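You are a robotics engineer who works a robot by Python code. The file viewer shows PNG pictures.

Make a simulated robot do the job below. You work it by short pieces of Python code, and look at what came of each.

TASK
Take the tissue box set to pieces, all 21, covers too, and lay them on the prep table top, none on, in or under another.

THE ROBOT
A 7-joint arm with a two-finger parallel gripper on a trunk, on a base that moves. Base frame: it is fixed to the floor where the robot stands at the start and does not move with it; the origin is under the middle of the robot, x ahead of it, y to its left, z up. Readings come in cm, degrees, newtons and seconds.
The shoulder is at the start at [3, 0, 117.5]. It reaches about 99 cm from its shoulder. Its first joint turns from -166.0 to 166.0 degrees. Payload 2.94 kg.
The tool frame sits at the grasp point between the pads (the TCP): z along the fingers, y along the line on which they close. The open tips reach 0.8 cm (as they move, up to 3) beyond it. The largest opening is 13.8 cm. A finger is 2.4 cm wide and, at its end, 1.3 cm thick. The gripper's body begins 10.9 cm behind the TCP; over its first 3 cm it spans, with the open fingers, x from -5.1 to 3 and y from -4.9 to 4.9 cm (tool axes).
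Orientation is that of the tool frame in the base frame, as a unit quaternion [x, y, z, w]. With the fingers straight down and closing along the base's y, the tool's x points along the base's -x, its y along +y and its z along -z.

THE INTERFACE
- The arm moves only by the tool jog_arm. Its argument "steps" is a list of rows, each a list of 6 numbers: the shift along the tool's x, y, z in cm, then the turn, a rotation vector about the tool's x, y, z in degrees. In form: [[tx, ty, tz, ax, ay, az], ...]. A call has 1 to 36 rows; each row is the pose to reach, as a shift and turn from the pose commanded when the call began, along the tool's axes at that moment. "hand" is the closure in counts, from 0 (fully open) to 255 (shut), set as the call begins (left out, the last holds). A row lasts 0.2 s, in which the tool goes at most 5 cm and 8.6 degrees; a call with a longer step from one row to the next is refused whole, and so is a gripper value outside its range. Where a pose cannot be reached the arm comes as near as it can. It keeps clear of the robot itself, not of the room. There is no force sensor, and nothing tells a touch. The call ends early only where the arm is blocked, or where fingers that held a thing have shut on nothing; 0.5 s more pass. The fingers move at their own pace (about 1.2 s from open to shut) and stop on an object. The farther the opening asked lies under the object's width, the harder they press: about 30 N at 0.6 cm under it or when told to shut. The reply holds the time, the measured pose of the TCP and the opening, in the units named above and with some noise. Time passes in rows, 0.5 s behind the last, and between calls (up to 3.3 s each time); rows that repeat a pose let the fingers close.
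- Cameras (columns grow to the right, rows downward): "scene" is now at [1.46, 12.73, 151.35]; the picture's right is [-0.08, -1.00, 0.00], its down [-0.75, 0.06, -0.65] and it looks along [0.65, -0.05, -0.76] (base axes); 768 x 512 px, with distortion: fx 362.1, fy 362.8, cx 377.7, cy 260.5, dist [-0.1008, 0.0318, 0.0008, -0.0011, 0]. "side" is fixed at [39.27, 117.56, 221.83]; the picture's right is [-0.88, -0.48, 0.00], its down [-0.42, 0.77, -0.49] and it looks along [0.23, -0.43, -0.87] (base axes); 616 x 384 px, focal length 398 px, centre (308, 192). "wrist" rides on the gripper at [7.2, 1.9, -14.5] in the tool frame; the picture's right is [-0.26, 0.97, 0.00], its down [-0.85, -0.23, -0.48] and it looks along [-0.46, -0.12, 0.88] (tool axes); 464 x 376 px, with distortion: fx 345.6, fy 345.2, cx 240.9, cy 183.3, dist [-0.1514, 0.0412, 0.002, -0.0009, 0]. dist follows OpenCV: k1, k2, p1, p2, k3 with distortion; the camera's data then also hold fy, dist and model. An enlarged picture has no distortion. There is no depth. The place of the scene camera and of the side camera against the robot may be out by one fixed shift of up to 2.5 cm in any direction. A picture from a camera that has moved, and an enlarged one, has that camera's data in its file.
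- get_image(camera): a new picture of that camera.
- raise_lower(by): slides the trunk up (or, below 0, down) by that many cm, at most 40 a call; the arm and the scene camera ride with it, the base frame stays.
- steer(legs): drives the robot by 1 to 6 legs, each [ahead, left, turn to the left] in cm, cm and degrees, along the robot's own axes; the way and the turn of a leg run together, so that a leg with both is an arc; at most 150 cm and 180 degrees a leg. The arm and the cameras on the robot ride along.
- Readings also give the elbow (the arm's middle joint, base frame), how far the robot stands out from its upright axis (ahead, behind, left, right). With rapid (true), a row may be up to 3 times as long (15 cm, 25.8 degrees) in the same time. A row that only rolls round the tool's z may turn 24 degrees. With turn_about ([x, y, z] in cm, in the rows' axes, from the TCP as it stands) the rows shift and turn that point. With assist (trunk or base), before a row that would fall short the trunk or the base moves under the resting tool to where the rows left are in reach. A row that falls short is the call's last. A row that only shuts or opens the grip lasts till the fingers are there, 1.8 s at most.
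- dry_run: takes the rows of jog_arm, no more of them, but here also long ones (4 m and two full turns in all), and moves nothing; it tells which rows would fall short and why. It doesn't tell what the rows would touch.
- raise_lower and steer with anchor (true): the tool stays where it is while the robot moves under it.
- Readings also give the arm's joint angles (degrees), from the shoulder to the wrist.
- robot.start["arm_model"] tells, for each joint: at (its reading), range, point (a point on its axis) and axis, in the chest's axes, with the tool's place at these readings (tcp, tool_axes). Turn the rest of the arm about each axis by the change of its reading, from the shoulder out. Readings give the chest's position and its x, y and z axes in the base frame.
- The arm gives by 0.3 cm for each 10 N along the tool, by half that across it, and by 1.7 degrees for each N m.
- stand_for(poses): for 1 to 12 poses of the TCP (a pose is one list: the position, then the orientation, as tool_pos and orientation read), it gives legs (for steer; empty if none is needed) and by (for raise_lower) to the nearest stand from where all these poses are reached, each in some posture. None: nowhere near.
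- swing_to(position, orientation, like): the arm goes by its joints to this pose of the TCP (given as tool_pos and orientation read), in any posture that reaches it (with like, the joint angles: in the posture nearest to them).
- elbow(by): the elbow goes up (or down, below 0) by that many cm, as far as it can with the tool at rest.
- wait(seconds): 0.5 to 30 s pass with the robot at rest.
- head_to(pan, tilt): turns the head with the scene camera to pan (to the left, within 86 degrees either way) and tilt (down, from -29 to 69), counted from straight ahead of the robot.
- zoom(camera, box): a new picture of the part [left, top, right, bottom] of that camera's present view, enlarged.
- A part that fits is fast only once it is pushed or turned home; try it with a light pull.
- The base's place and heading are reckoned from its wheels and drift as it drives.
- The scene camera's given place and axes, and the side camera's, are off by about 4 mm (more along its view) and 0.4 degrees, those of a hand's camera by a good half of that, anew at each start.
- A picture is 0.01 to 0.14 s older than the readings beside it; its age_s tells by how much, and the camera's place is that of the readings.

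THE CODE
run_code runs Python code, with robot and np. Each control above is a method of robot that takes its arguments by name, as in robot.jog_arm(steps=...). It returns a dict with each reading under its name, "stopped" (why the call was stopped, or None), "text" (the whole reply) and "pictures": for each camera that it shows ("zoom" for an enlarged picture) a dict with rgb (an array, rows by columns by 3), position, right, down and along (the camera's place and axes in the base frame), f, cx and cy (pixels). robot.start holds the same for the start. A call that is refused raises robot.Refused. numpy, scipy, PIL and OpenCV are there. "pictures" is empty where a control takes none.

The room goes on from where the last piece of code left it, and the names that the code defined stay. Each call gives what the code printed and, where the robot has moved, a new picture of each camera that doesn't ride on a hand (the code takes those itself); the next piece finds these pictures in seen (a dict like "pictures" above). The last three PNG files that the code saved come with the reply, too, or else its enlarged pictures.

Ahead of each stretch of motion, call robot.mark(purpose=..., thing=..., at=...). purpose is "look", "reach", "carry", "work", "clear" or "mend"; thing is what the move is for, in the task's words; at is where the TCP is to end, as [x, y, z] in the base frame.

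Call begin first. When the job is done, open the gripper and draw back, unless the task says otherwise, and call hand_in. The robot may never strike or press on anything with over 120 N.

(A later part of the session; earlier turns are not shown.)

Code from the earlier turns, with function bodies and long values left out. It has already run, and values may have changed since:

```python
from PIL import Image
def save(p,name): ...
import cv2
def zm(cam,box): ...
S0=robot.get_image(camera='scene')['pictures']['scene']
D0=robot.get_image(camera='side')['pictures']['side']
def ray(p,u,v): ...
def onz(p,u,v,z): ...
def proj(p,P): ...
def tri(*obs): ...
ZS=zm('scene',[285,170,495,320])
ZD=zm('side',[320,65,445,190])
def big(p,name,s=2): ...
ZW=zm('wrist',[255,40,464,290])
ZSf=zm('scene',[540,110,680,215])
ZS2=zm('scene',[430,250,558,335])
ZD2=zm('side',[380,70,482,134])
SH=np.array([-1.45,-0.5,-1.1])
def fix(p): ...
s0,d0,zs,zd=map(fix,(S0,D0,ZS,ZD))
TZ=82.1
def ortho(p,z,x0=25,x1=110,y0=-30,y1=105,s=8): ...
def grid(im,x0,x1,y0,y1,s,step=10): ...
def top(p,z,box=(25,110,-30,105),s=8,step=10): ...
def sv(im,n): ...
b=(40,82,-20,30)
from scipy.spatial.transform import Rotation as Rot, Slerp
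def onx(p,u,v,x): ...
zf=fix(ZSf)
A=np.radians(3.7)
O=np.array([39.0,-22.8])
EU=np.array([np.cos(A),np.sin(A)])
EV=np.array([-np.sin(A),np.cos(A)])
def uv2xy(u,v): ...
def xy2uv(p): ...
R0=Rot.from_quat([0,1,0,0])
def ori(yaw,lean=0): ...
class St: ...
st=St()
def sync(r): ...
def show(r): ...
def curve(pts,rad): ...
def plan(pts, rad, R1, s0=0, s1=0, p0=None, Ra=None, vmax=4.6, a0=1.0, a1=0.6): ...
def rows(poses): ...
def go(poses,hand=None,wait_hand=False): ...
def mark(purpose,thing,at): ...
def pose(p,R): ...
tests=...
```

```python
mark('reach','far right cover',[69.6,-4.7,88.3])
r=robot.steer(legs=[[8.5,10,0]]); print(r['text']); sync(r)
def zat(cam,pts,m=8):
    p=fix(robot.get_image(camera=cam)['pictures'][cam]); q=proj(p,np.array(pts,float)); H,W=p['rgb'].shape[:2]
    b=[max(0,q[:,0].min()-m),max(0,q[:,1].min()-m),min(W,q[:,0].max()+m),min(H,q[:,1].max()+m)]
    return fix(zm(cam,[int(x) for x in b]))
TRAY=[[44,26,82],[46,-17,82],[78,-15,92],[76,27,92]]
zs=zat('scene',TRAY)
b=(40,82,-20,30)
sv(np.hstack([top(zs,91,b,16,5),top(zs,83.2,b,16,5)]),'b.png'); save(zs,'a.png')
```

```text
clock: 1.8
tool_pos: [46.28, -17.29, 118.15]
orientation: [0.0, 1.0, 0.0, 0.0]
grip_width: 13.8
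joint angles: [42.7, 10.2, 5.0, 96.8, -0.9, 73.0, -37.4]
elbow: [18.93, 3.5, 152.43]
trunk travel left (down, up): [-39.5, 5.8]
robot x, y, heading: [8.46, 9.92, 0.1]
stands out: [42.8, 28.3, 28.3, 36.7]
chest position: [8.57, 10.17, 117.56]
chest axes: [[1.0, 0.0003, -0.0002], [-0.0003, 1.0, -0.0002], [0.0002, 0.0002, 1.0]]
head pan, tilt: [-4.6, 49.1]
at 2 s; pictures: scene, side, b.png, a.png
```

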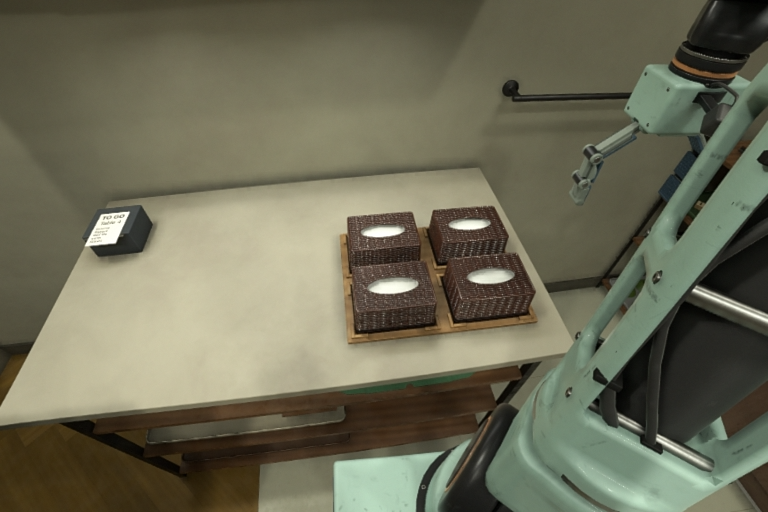

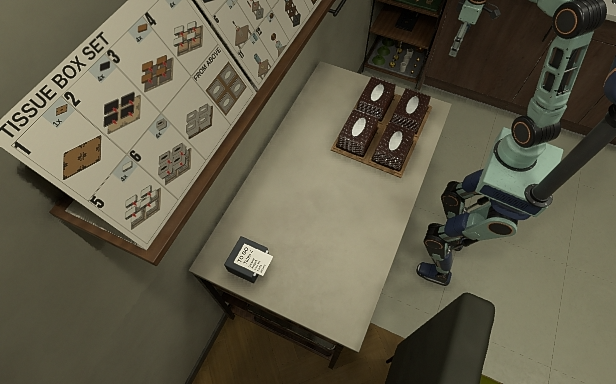

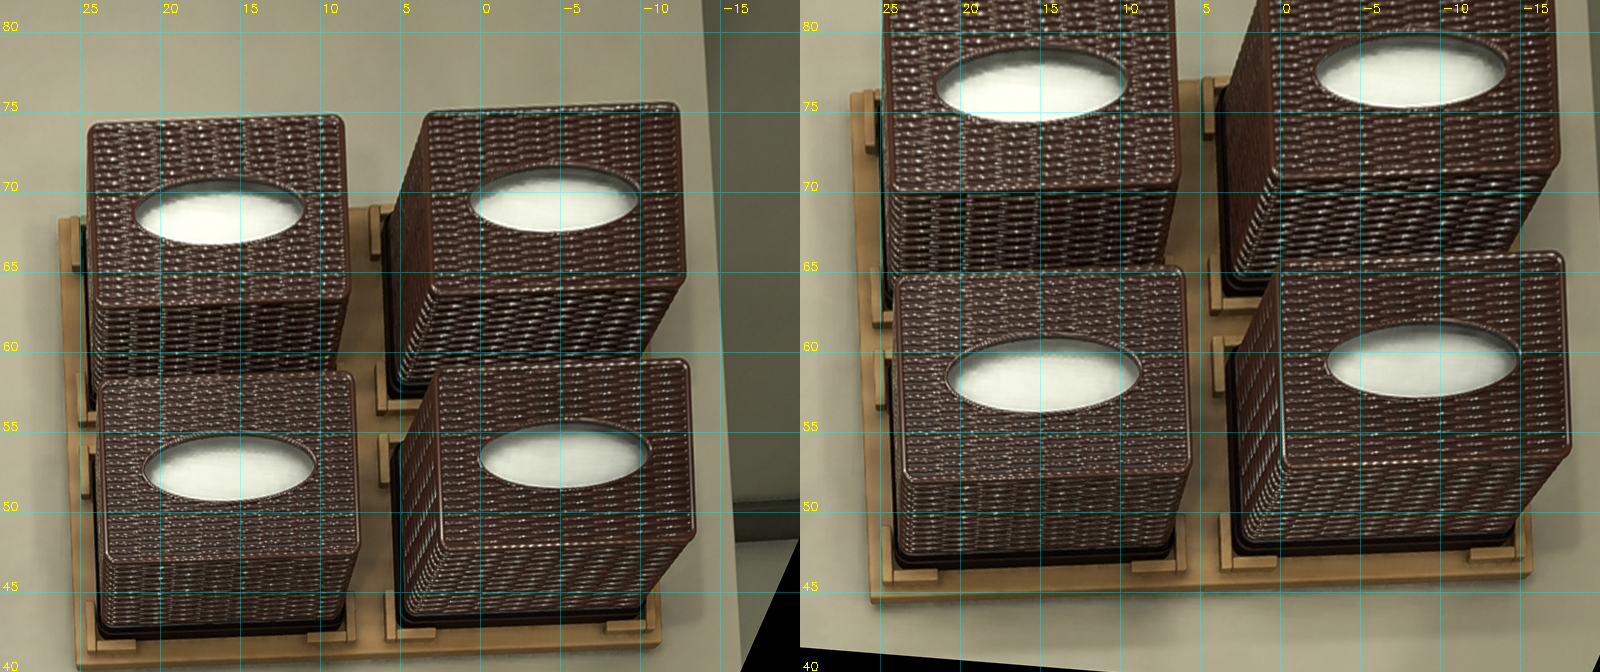

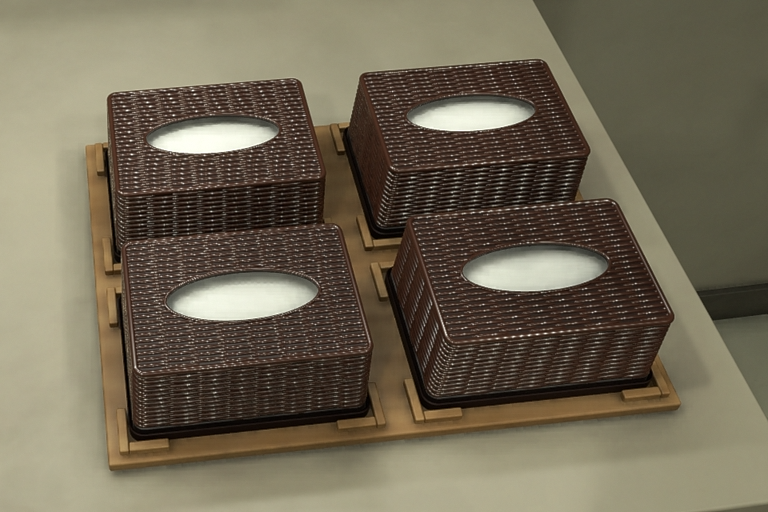

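```python
STK=dict(FR=np.array([69.6,-4.65]),NR=np.array([53.6,-5.3]),FL=np.array([68.8,16.3]),NL=np.array([52.8,15.65]))
YAW=92.2
mark('reach','far right cover',[*STK['FR'],88.3])
P=plan([[*STK['FR'],104],[*STK['FR'],95]],[(15,7)],ori(YAW,30),0,3)
print(robot.dry_run(steps=rows(P))['text'])
go(P)
def wr(): return robot.get_image(camera='wrist')['pictures']['wrist']
w=wr(); big(w,'a.png')
b=(44,80,-18,12)
zs=zat('scene',TRAY)
sv(np.hstack([top(w,91,b,20,5),top(zs,91,b,20,5)]),'b.png')
save(zat('side',[[60,10,85],[80,10,85],[60,-25,110],[80,-25,110]]),'c.png')
```

```text
every row is in reach
{'stopped': None, 'clock': 5.9, 'tool_pos': [69.63, -4.57, 95.09], 'grip_width': 13.8, 'joint angles': [38.7, 62.3, 27.1, 59.7, 3.4, 74.2, -116.2], 'chest position': [8.58, 10.19, 117.56]}
  rows 18 err [0.03 0.08 0.09] [ 0.   -0.12  0.12]
at 6 s; pictures: scene, side, a.png, b.png, c.png
```

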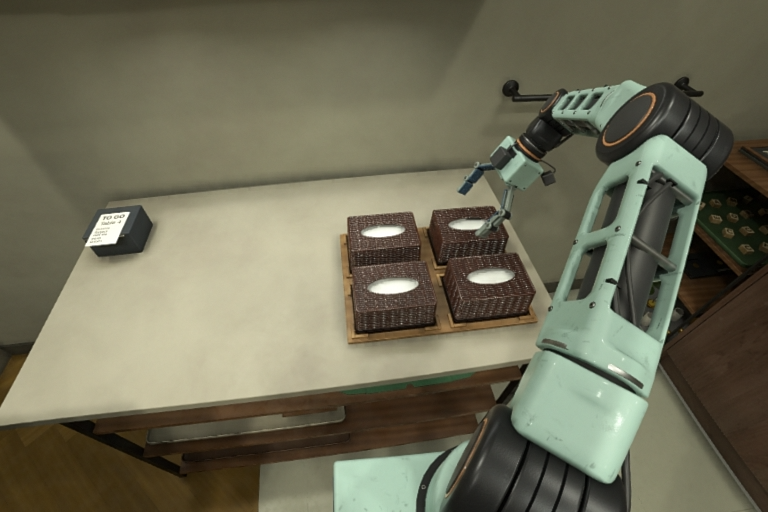

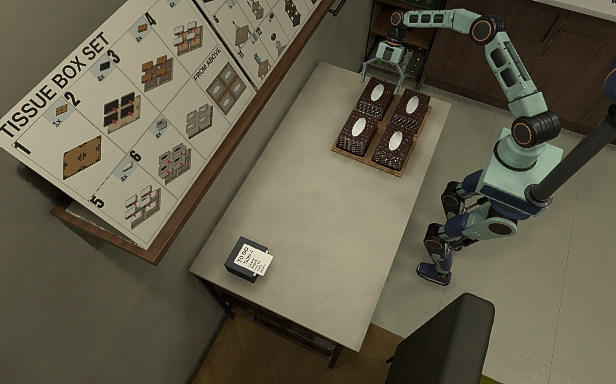

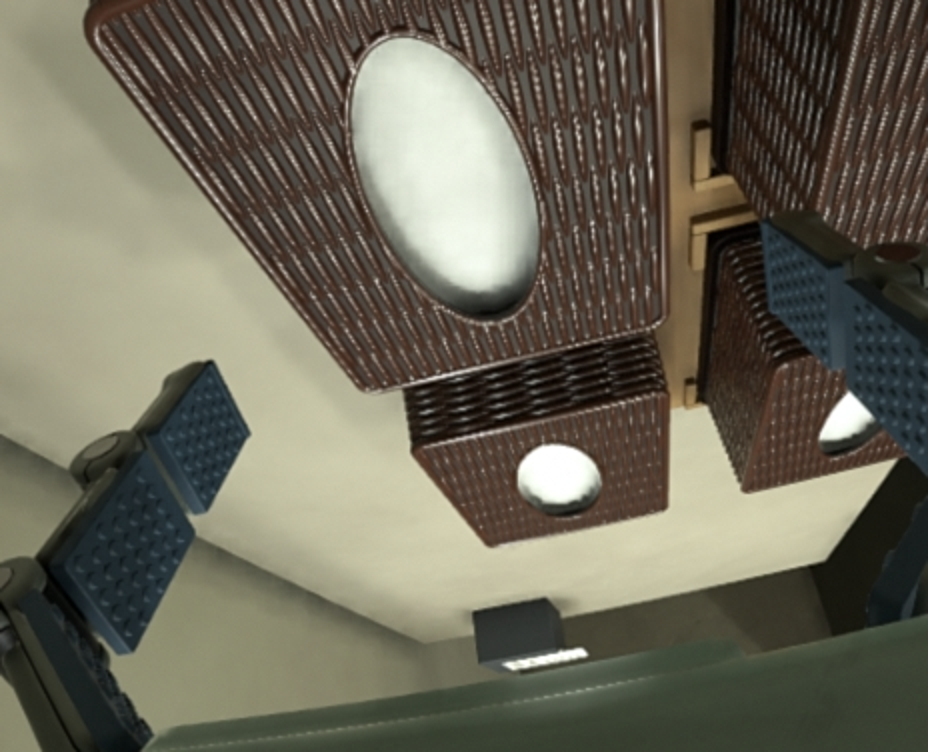

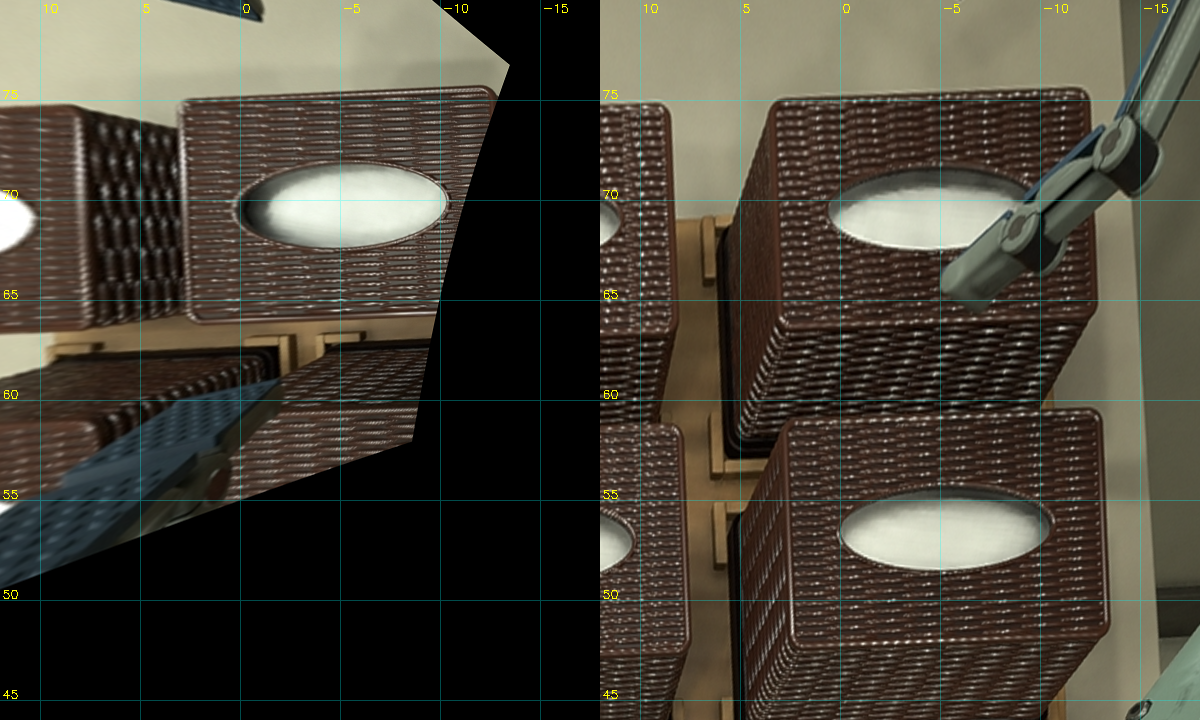

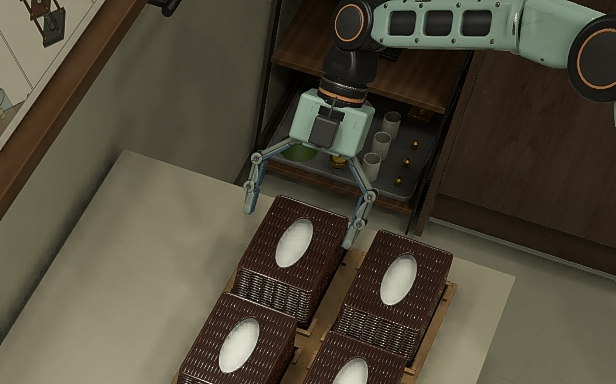

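```python
for k in STK: STK[k]=STK[k]+[0.05,-0.1]
def cnt(w): return int(round(255*(1-w/13.8)))
go(plan([[*STK['FR'],88.2]],[],ori(YAW,30)))
w1=wr()
r=go([],hand=cnt(10.5),wait_hand=True)
w2=wr()
sv(np.hstack([cv2.resize(w1['rgb'],None,fx=1.7,fy=1.7),cv2.resize(w2['rgb'],None,fx=1.7,fy=1.7)]),'a.png')
save(zat('scene',TRAY),'b.png')
b=(55,80,-13,27)
sv(np.hstack([top(w,90.8,b,20,5),top(w1,90.8,b,20,5)]),'c.png')
```

```text
{'stopped': None, 'clock': 7.3, 'tool_pos': [69.62, -4.71, 88.17], 'grip_width': 13.8, 'joint angles': [38.2, 69.1, 26.1, 58.2, 2.3, 69.5, -118.5], 'chest position': [8.6, 10.18, 117.56]}
  rows 6 err [-0.03  0.04 -0.03] [ 0.   -0.12  0.12]
{'stopped': None, 'clock': 8.1, 'tool_pos': [69.65, -4.69, 88.16], 'grip_width': 11.93, 'joint angles': [38.2, 69.0, 26.2, 58.2, 2.3, 69.5, -118.5], 'chest position': [8.58, 10.18, 117.57]}
  rows 1 err [ 0.    0.06 -0.04] [-0.08 -0.2   0.1 ]
at 8 s; pictures: scene, side, a.png, b.png, c.png
```

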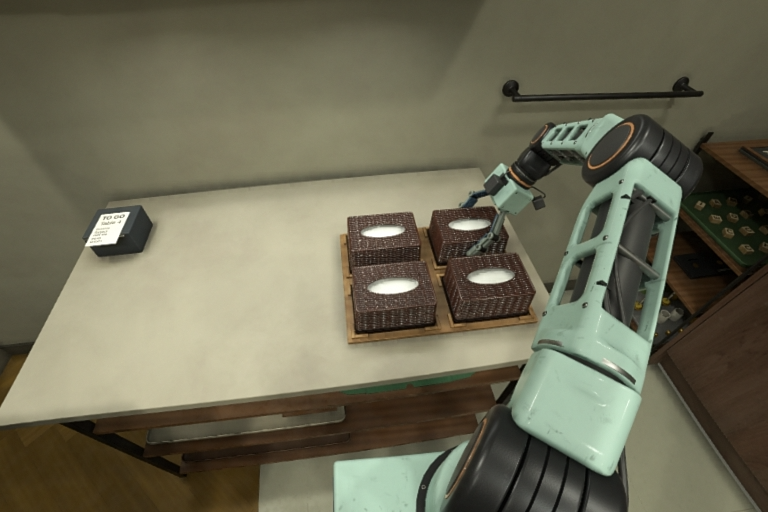

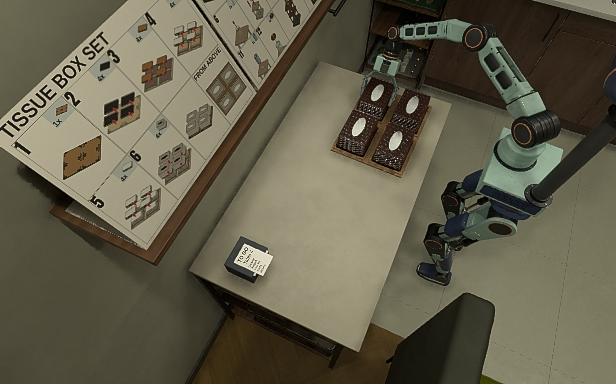

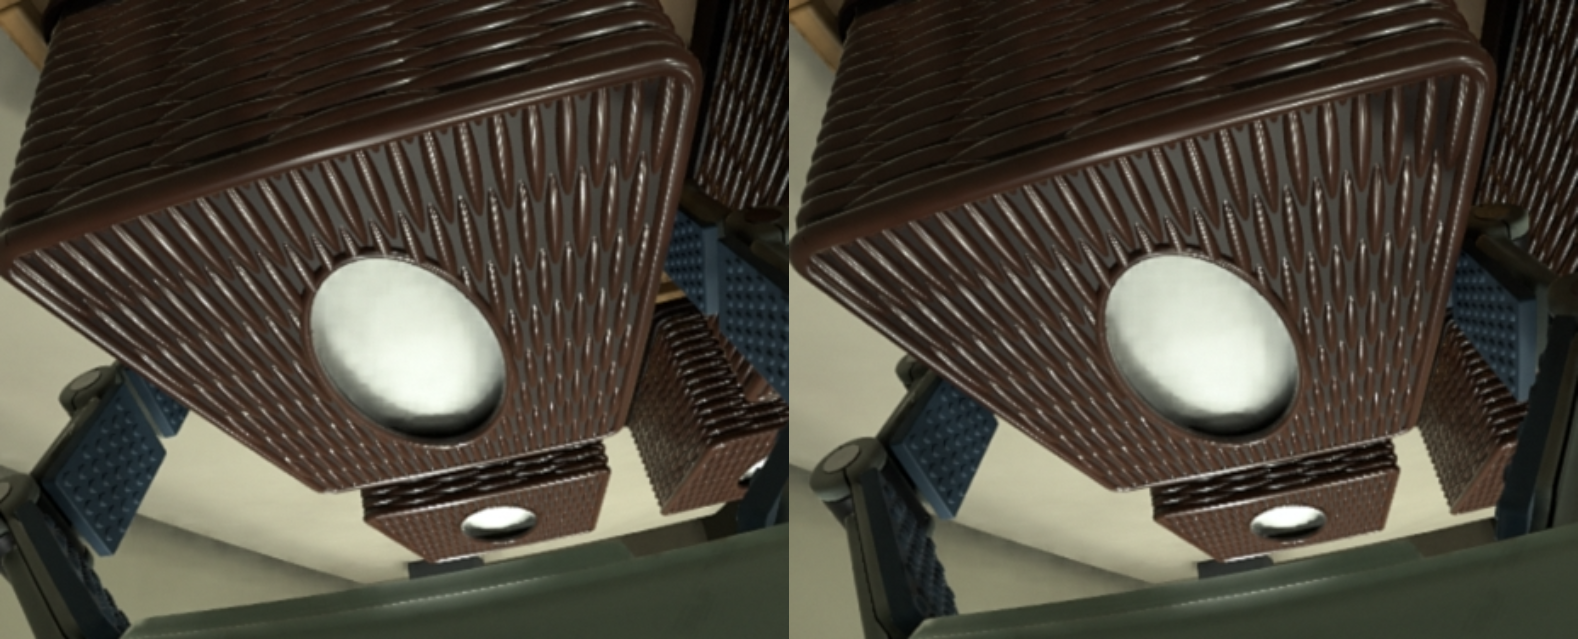

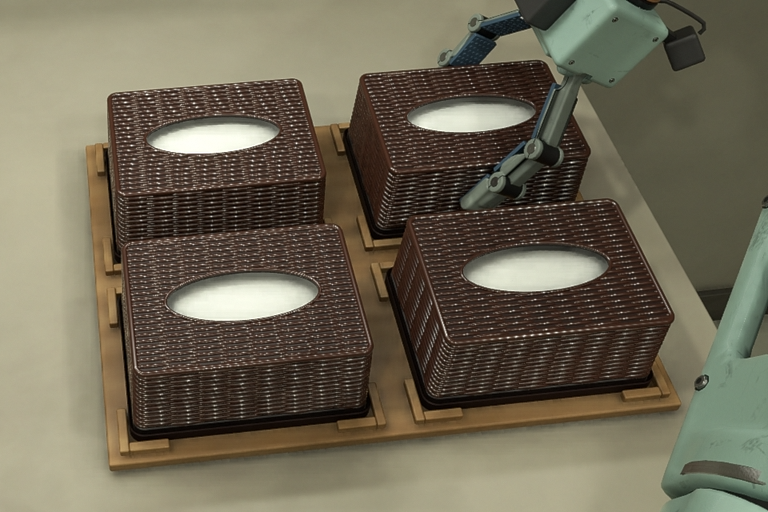

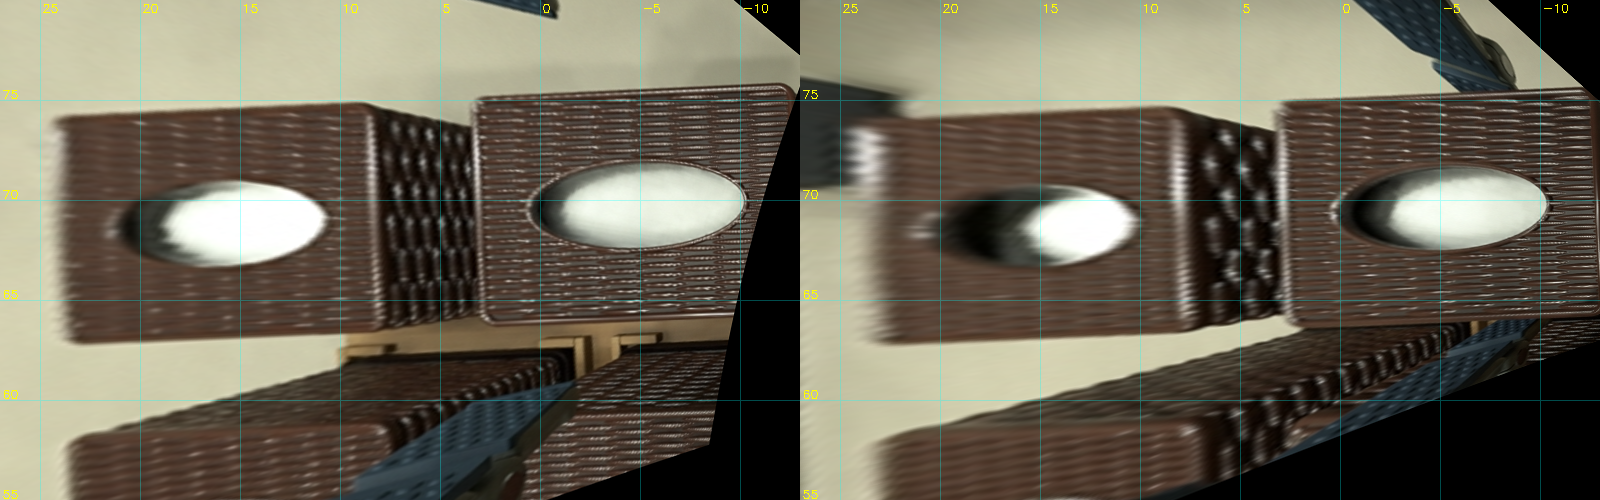

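```python
r=robot.get_image(camera='wrist'); print(r['text'])
save(zat('scene',[[62,-1,85],[66,-11,93]],4),'a.png')
save(zat('side',[[61,-5,86],[78,-8,95]],4),'b.png')
save(zat('scene',[[45,10,82],[50,0,86]],4),'c.png')
```

```text
taken
at 8 s; pictures: a.png, b.png, c.png
```

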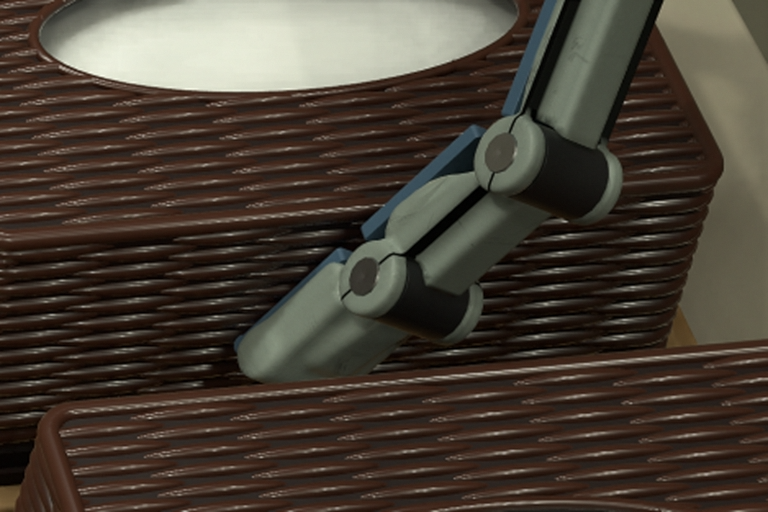

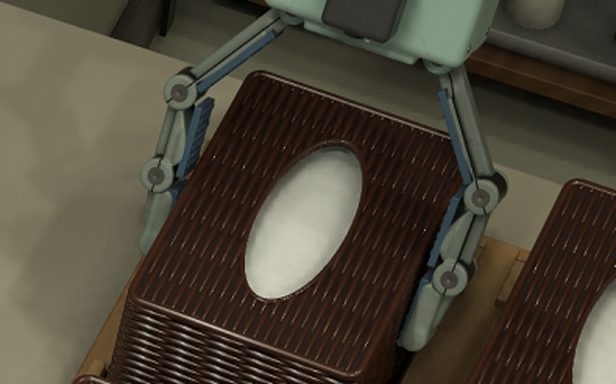

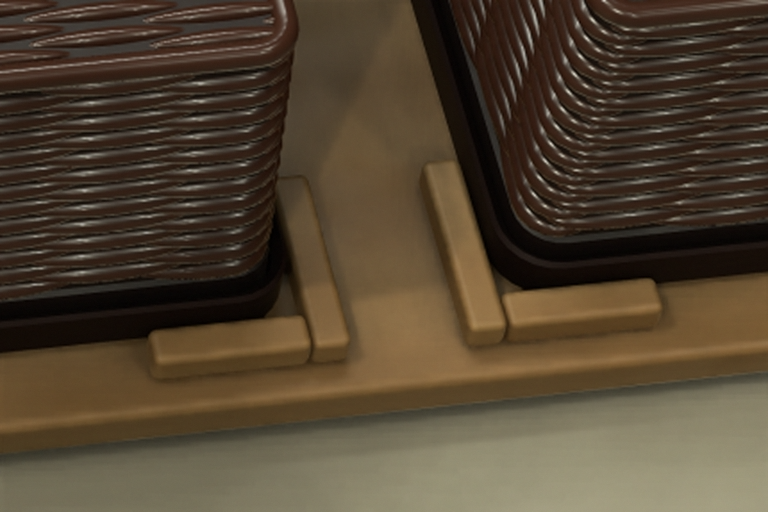

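```python
mark('carry','far right cover',[*uv2xy(51,10),86.4])
r=go(plan([[*STK['FR'],97.2]],[],ori(YAW,30),a0=.5),hand=cnt(10.0))
save(zat('scene',TRAY+[[75,-12,100]]),'a.png')
save(zat('side',[[60,5,83],[78,5,83],[60,-13,100],[78,-13,100]],4),'b.png')
big(wr(),'c.png')
```

```text
{'stopped': None, 'clock': 10.1, 'tool_pos': [69.59, -4.81, 97.3], 'grip_width': 11.93, 'joint angles': [38.9, 60.7, 27.6, 59.2, 3.5, 76.1, -115.4], 'chest position': [8.6, 10.18, 117.56]}
  rows 8 err [-0.06 -0.06  0.1 ] [ 0.   -0.12  0.12]
at 10 s; pictures: scene, side, a.png, b.png, c.png
```

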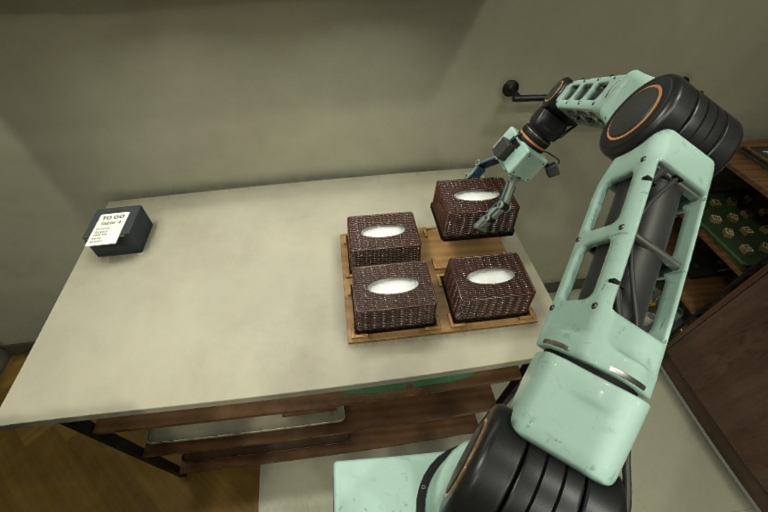

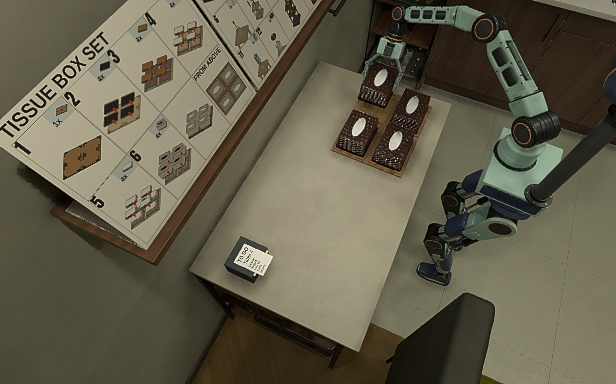

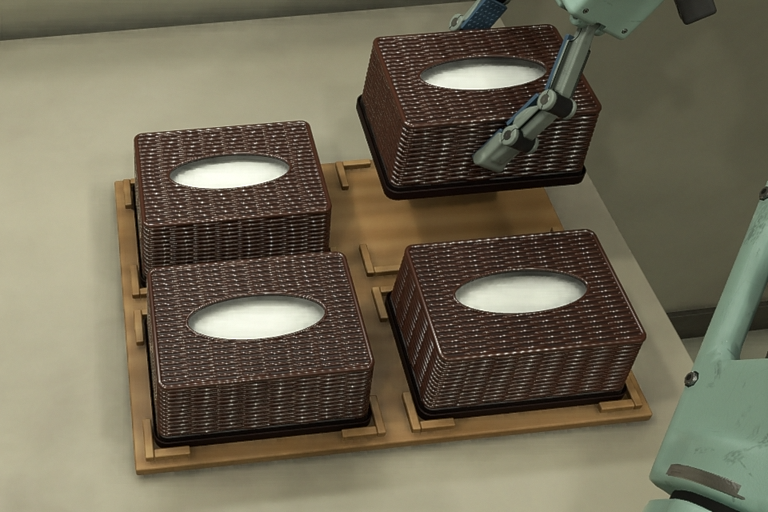

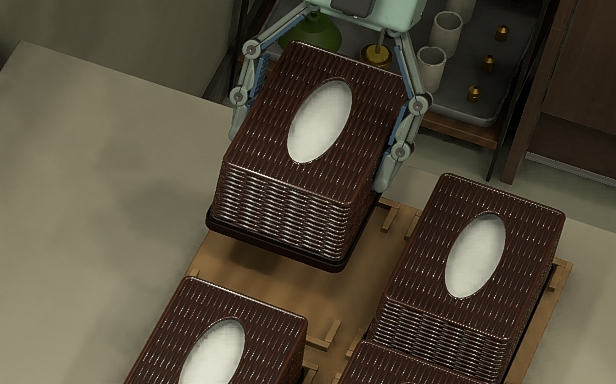

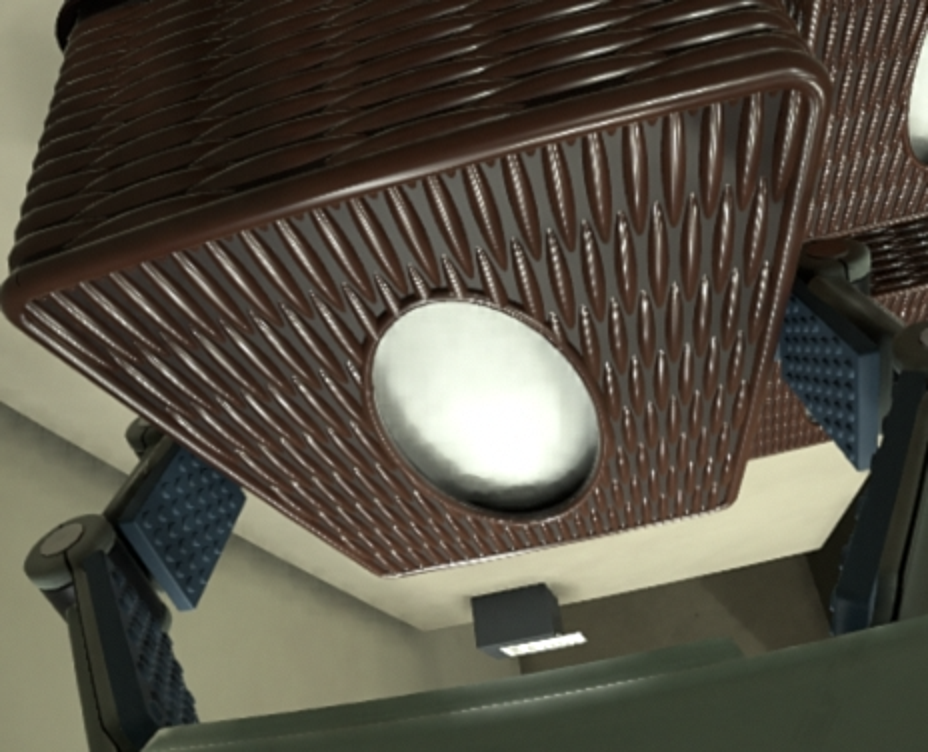

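```python
ims=[]
for c in [(61,109),(161,124),(121,108),(175,163)]:
    p=zm('side',[c[0]-32,c[1]-20,c[0]+32,c[1]+20] if c[0] in(121,175) else [c[0]-16,c[1]-10,c[0]+16,c[1]+10]); ims.append(p['rgb'])
sv(np.vstack([np.hstack(ims[0:2]),np.hstack(ims[2:4])]),'a.png')
z1=zat('scene',[[62,5,91],[64,-14,95],[76,5,94]],2); big(z1,'b.png')
z2=zat('side',[[62,5,91],[76,5,95],[63,-13,92]],2); big(z2,'c.png')
```

```text
at 10 s; pictures: a.png, b.png, c.png
```

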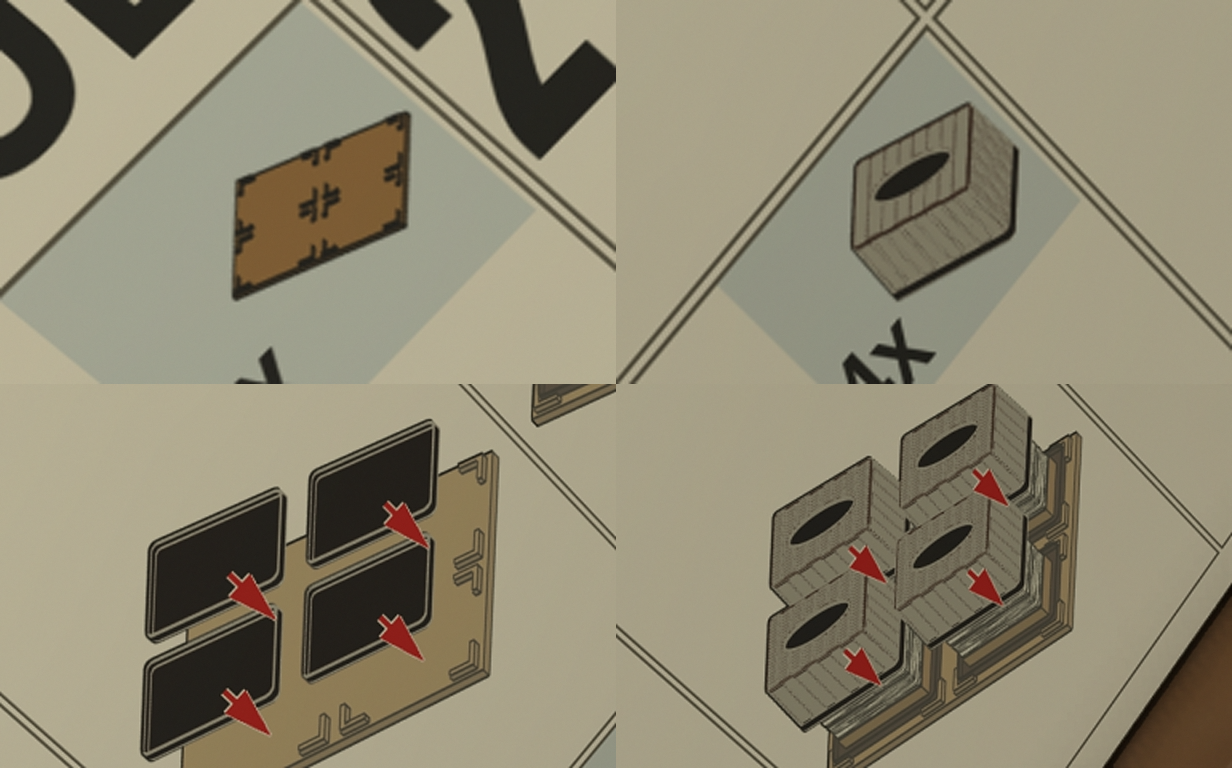

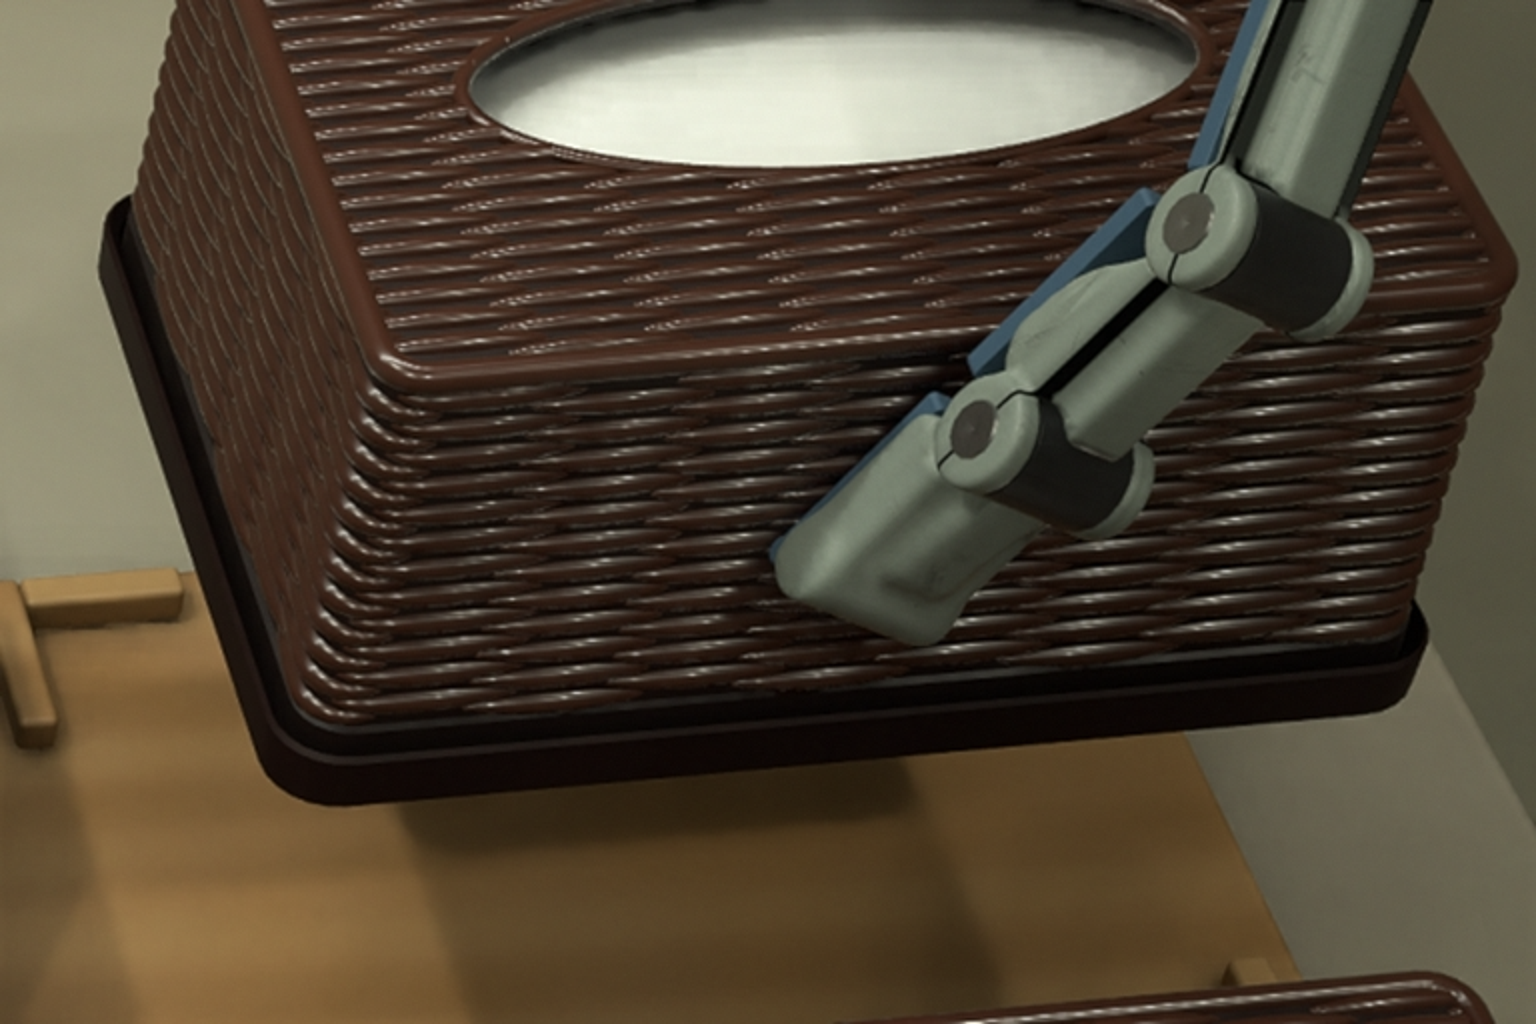

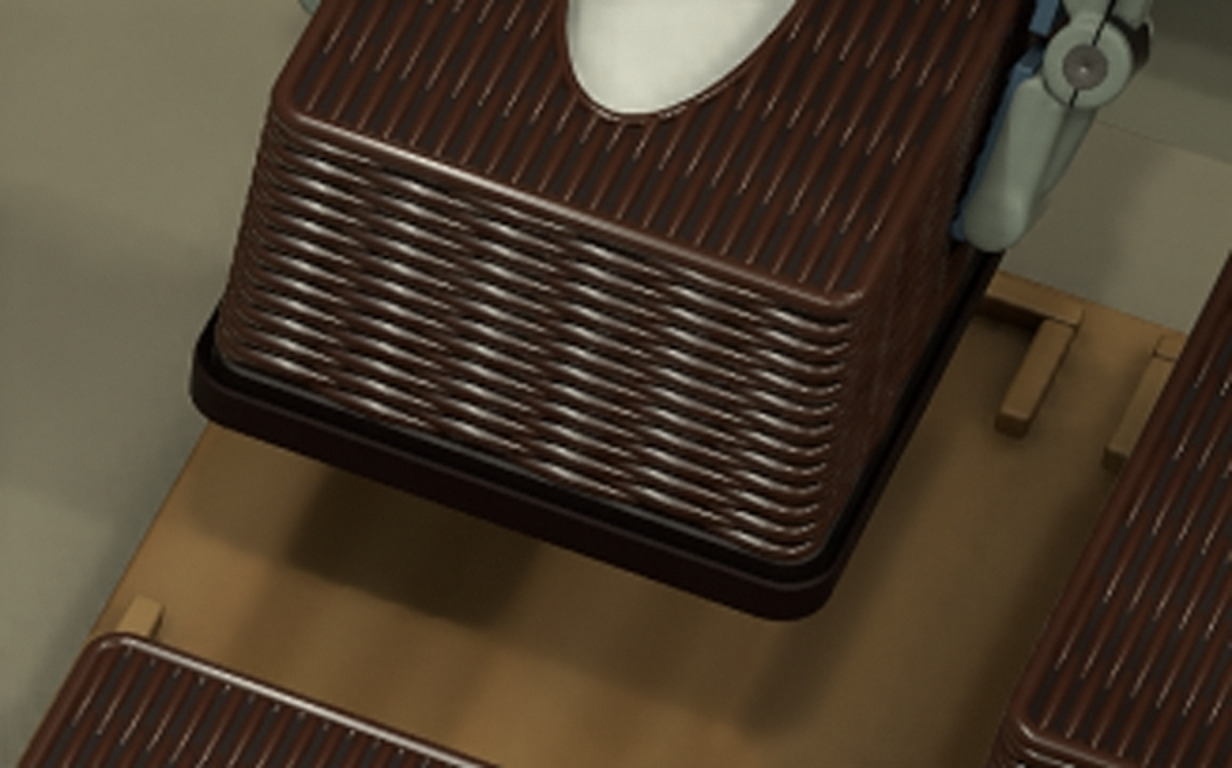

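```python
print('top NL',tri((z1,385/2,365/2),(z2,855/2,297/2)))
print('cover low NL',tri((z1,305/2,725/2),(z2,815/2,560/2)))
print('rim top NL',tri((z1,285/2,752/2),(z2,822/2,583/2)))
print('rim low NL',tri((z1,285/2,795/2),(z2,815/2,612/2)))
b=(58,80,-17,8)
sv(np.hstack([top(z1,93.2,b,32,1),top(z2,93.2,b,32,1)]),'a.png')
z3=zat('scene',[[60,6,83],[62,-16,83],[78,6,84],[78,-16,84]],2); z4=zat('side',[[60,6,83],[62,-16,83],[78,6,84],[78,-16,84]],2)
sv(np.hstack([top(z3,83.7,b,32,1),top(z4,83.7,b,32,1)]),'b.png')
z5=zat('scene',[[44,26,83],[45,3,83],[60,26,90],[60,3,90]],2); z6=zat('side',[[44,26,83],[45,3,83],[60,26,90],[60,3,90]],2)
b=(42,64,3,28)
sv(np.hstack([top(z5,83.9,b,32,1),top(z6,83.9,b,32,1)]),'c.png')
```

```text
top NL (array([ 63.28,   3.22, 100.4 ]), [0.02, 0.02])
cover low NL (array([62.77,  3.53, 94.11]), [0.01, 0.01])
rim top NL (array([62.46,  3.84, 93.93]), [0.03, 0.03])
rim low NL (array([62.48,  3.72, 93.01]), [0.02, 0.02])
at 10 s; pictures: a.png, b.png, c.png
```

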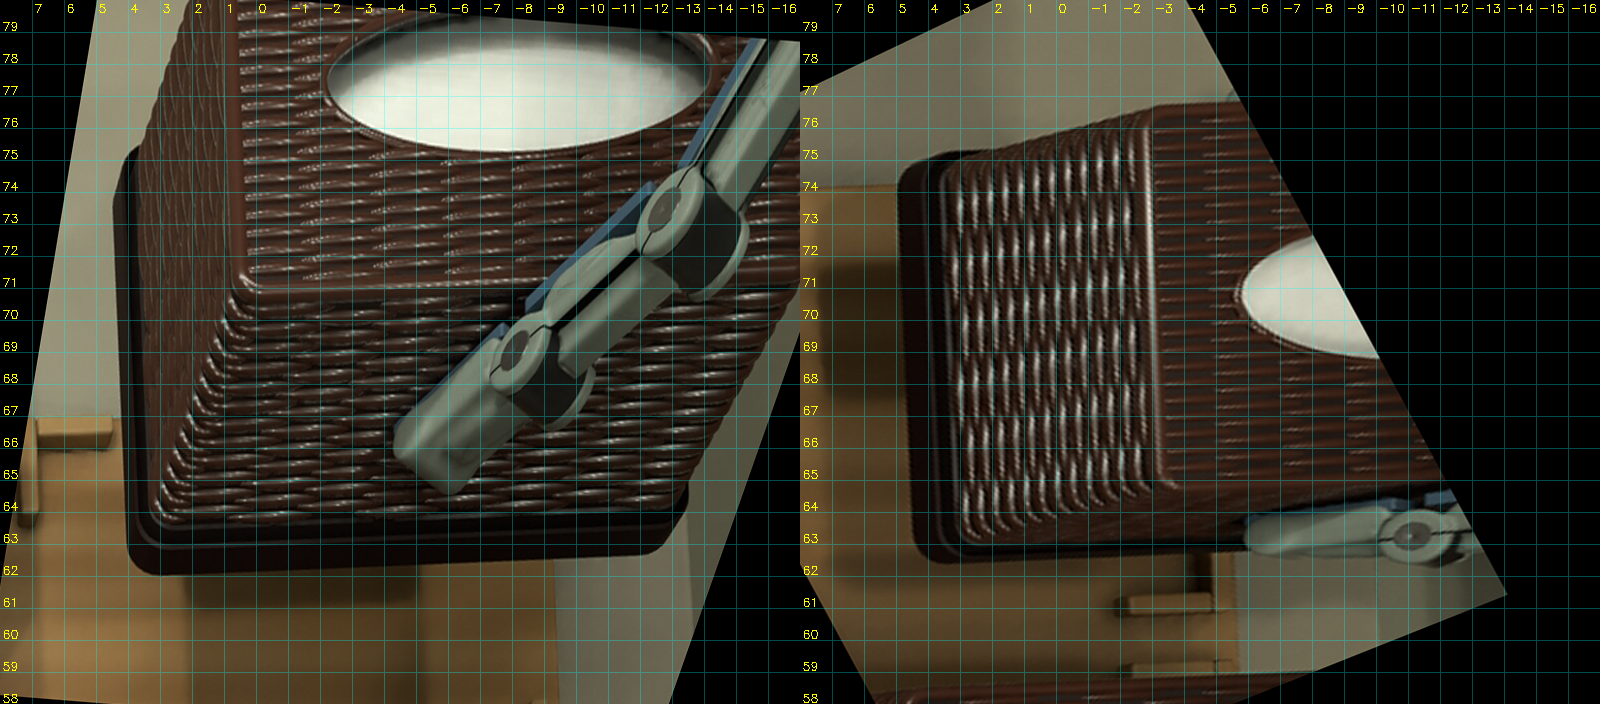

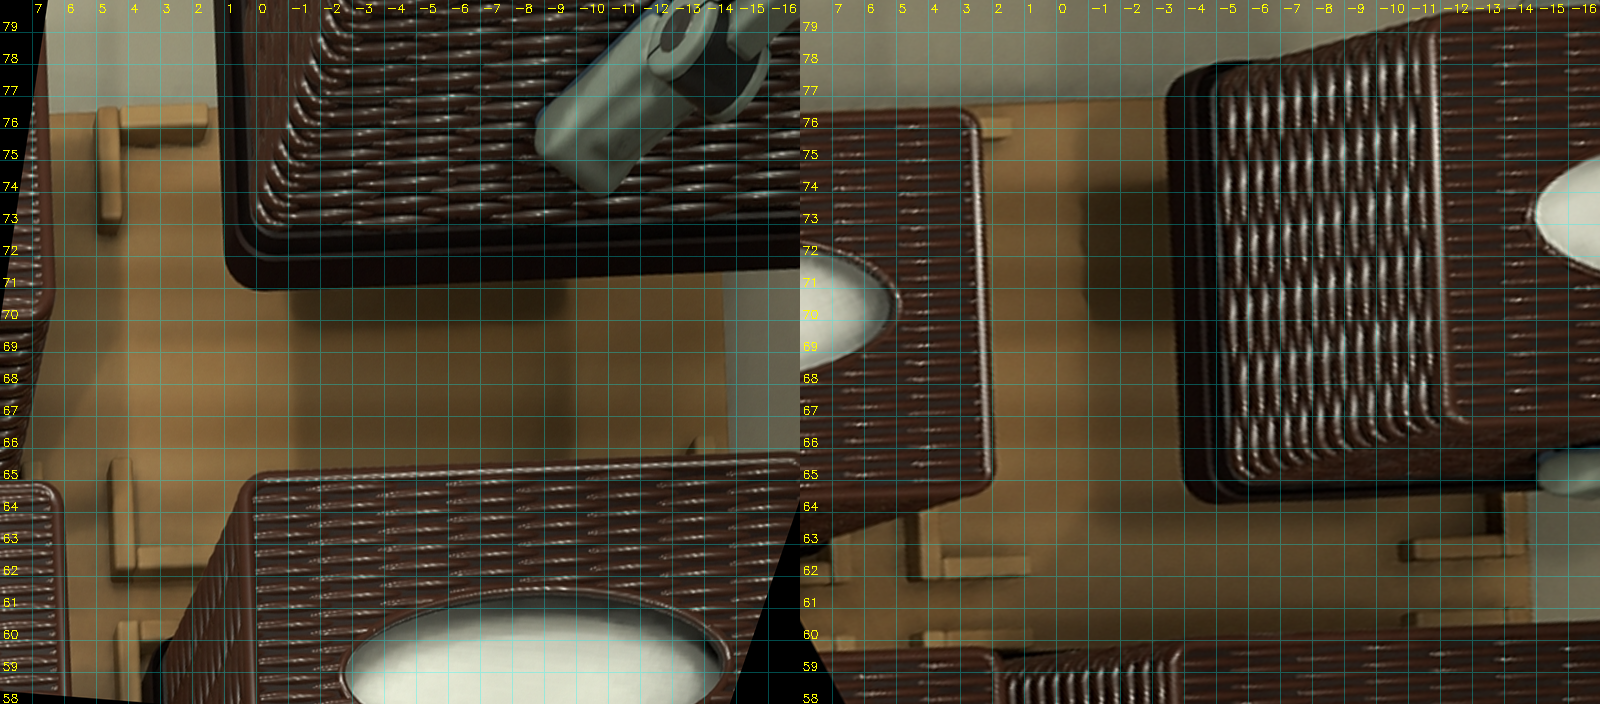

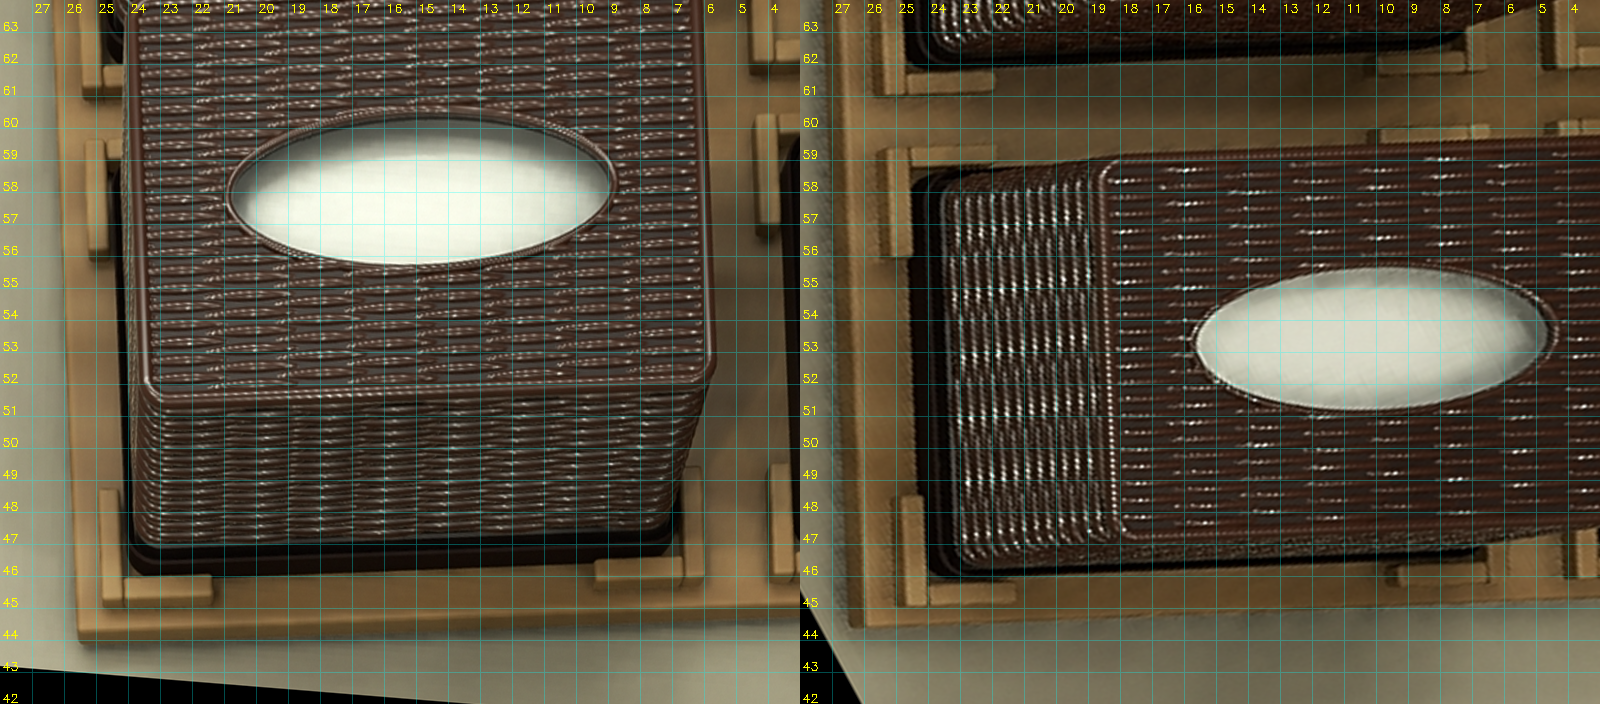

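```python
mark('mend','far right cover',[*STK['FR'],88.2])
r=go(plan([[*STK['FR'],88.2]],[],ori(YAW,30),a1=.3))
def look(k,names=('a.png','b.png'),zt=93):
    c=STK[k]; pts=[[c[0]+a,c[1]+b,z] for a in(-8,8) for b in (-10,10) for z in (83,zt)]
    p=zat('scene',pts,2); q=zat('side',pts,2)
    sv(np.hstack([cv2.resize(p['rgb'],(900,600),interpolation=cv2.INTER_CUBIC),cv2.resize(q['rgb'],(962,600),interpolation=cv2.INTER_CUBIC)[:,130:830]]),names[0]); return p,q
p,q=look('FR')
```

```text
{'stopped': None, 'clock': 12.0, 'tool_pos': [69.85, -4.69, 88.12], 'grip_width': 11.93, 'joint angles': [38.2, 69.2, 26.4, 57.9, 2.1, 69.7, -118.4], 'chest position': [8.6, 10.18, 117.57]}
  rows 9 err [ 0.2   0.06 -0.08] [ 0.03 -0.29  0.15]
at 12 s; pictures: scene, side, a.png
```

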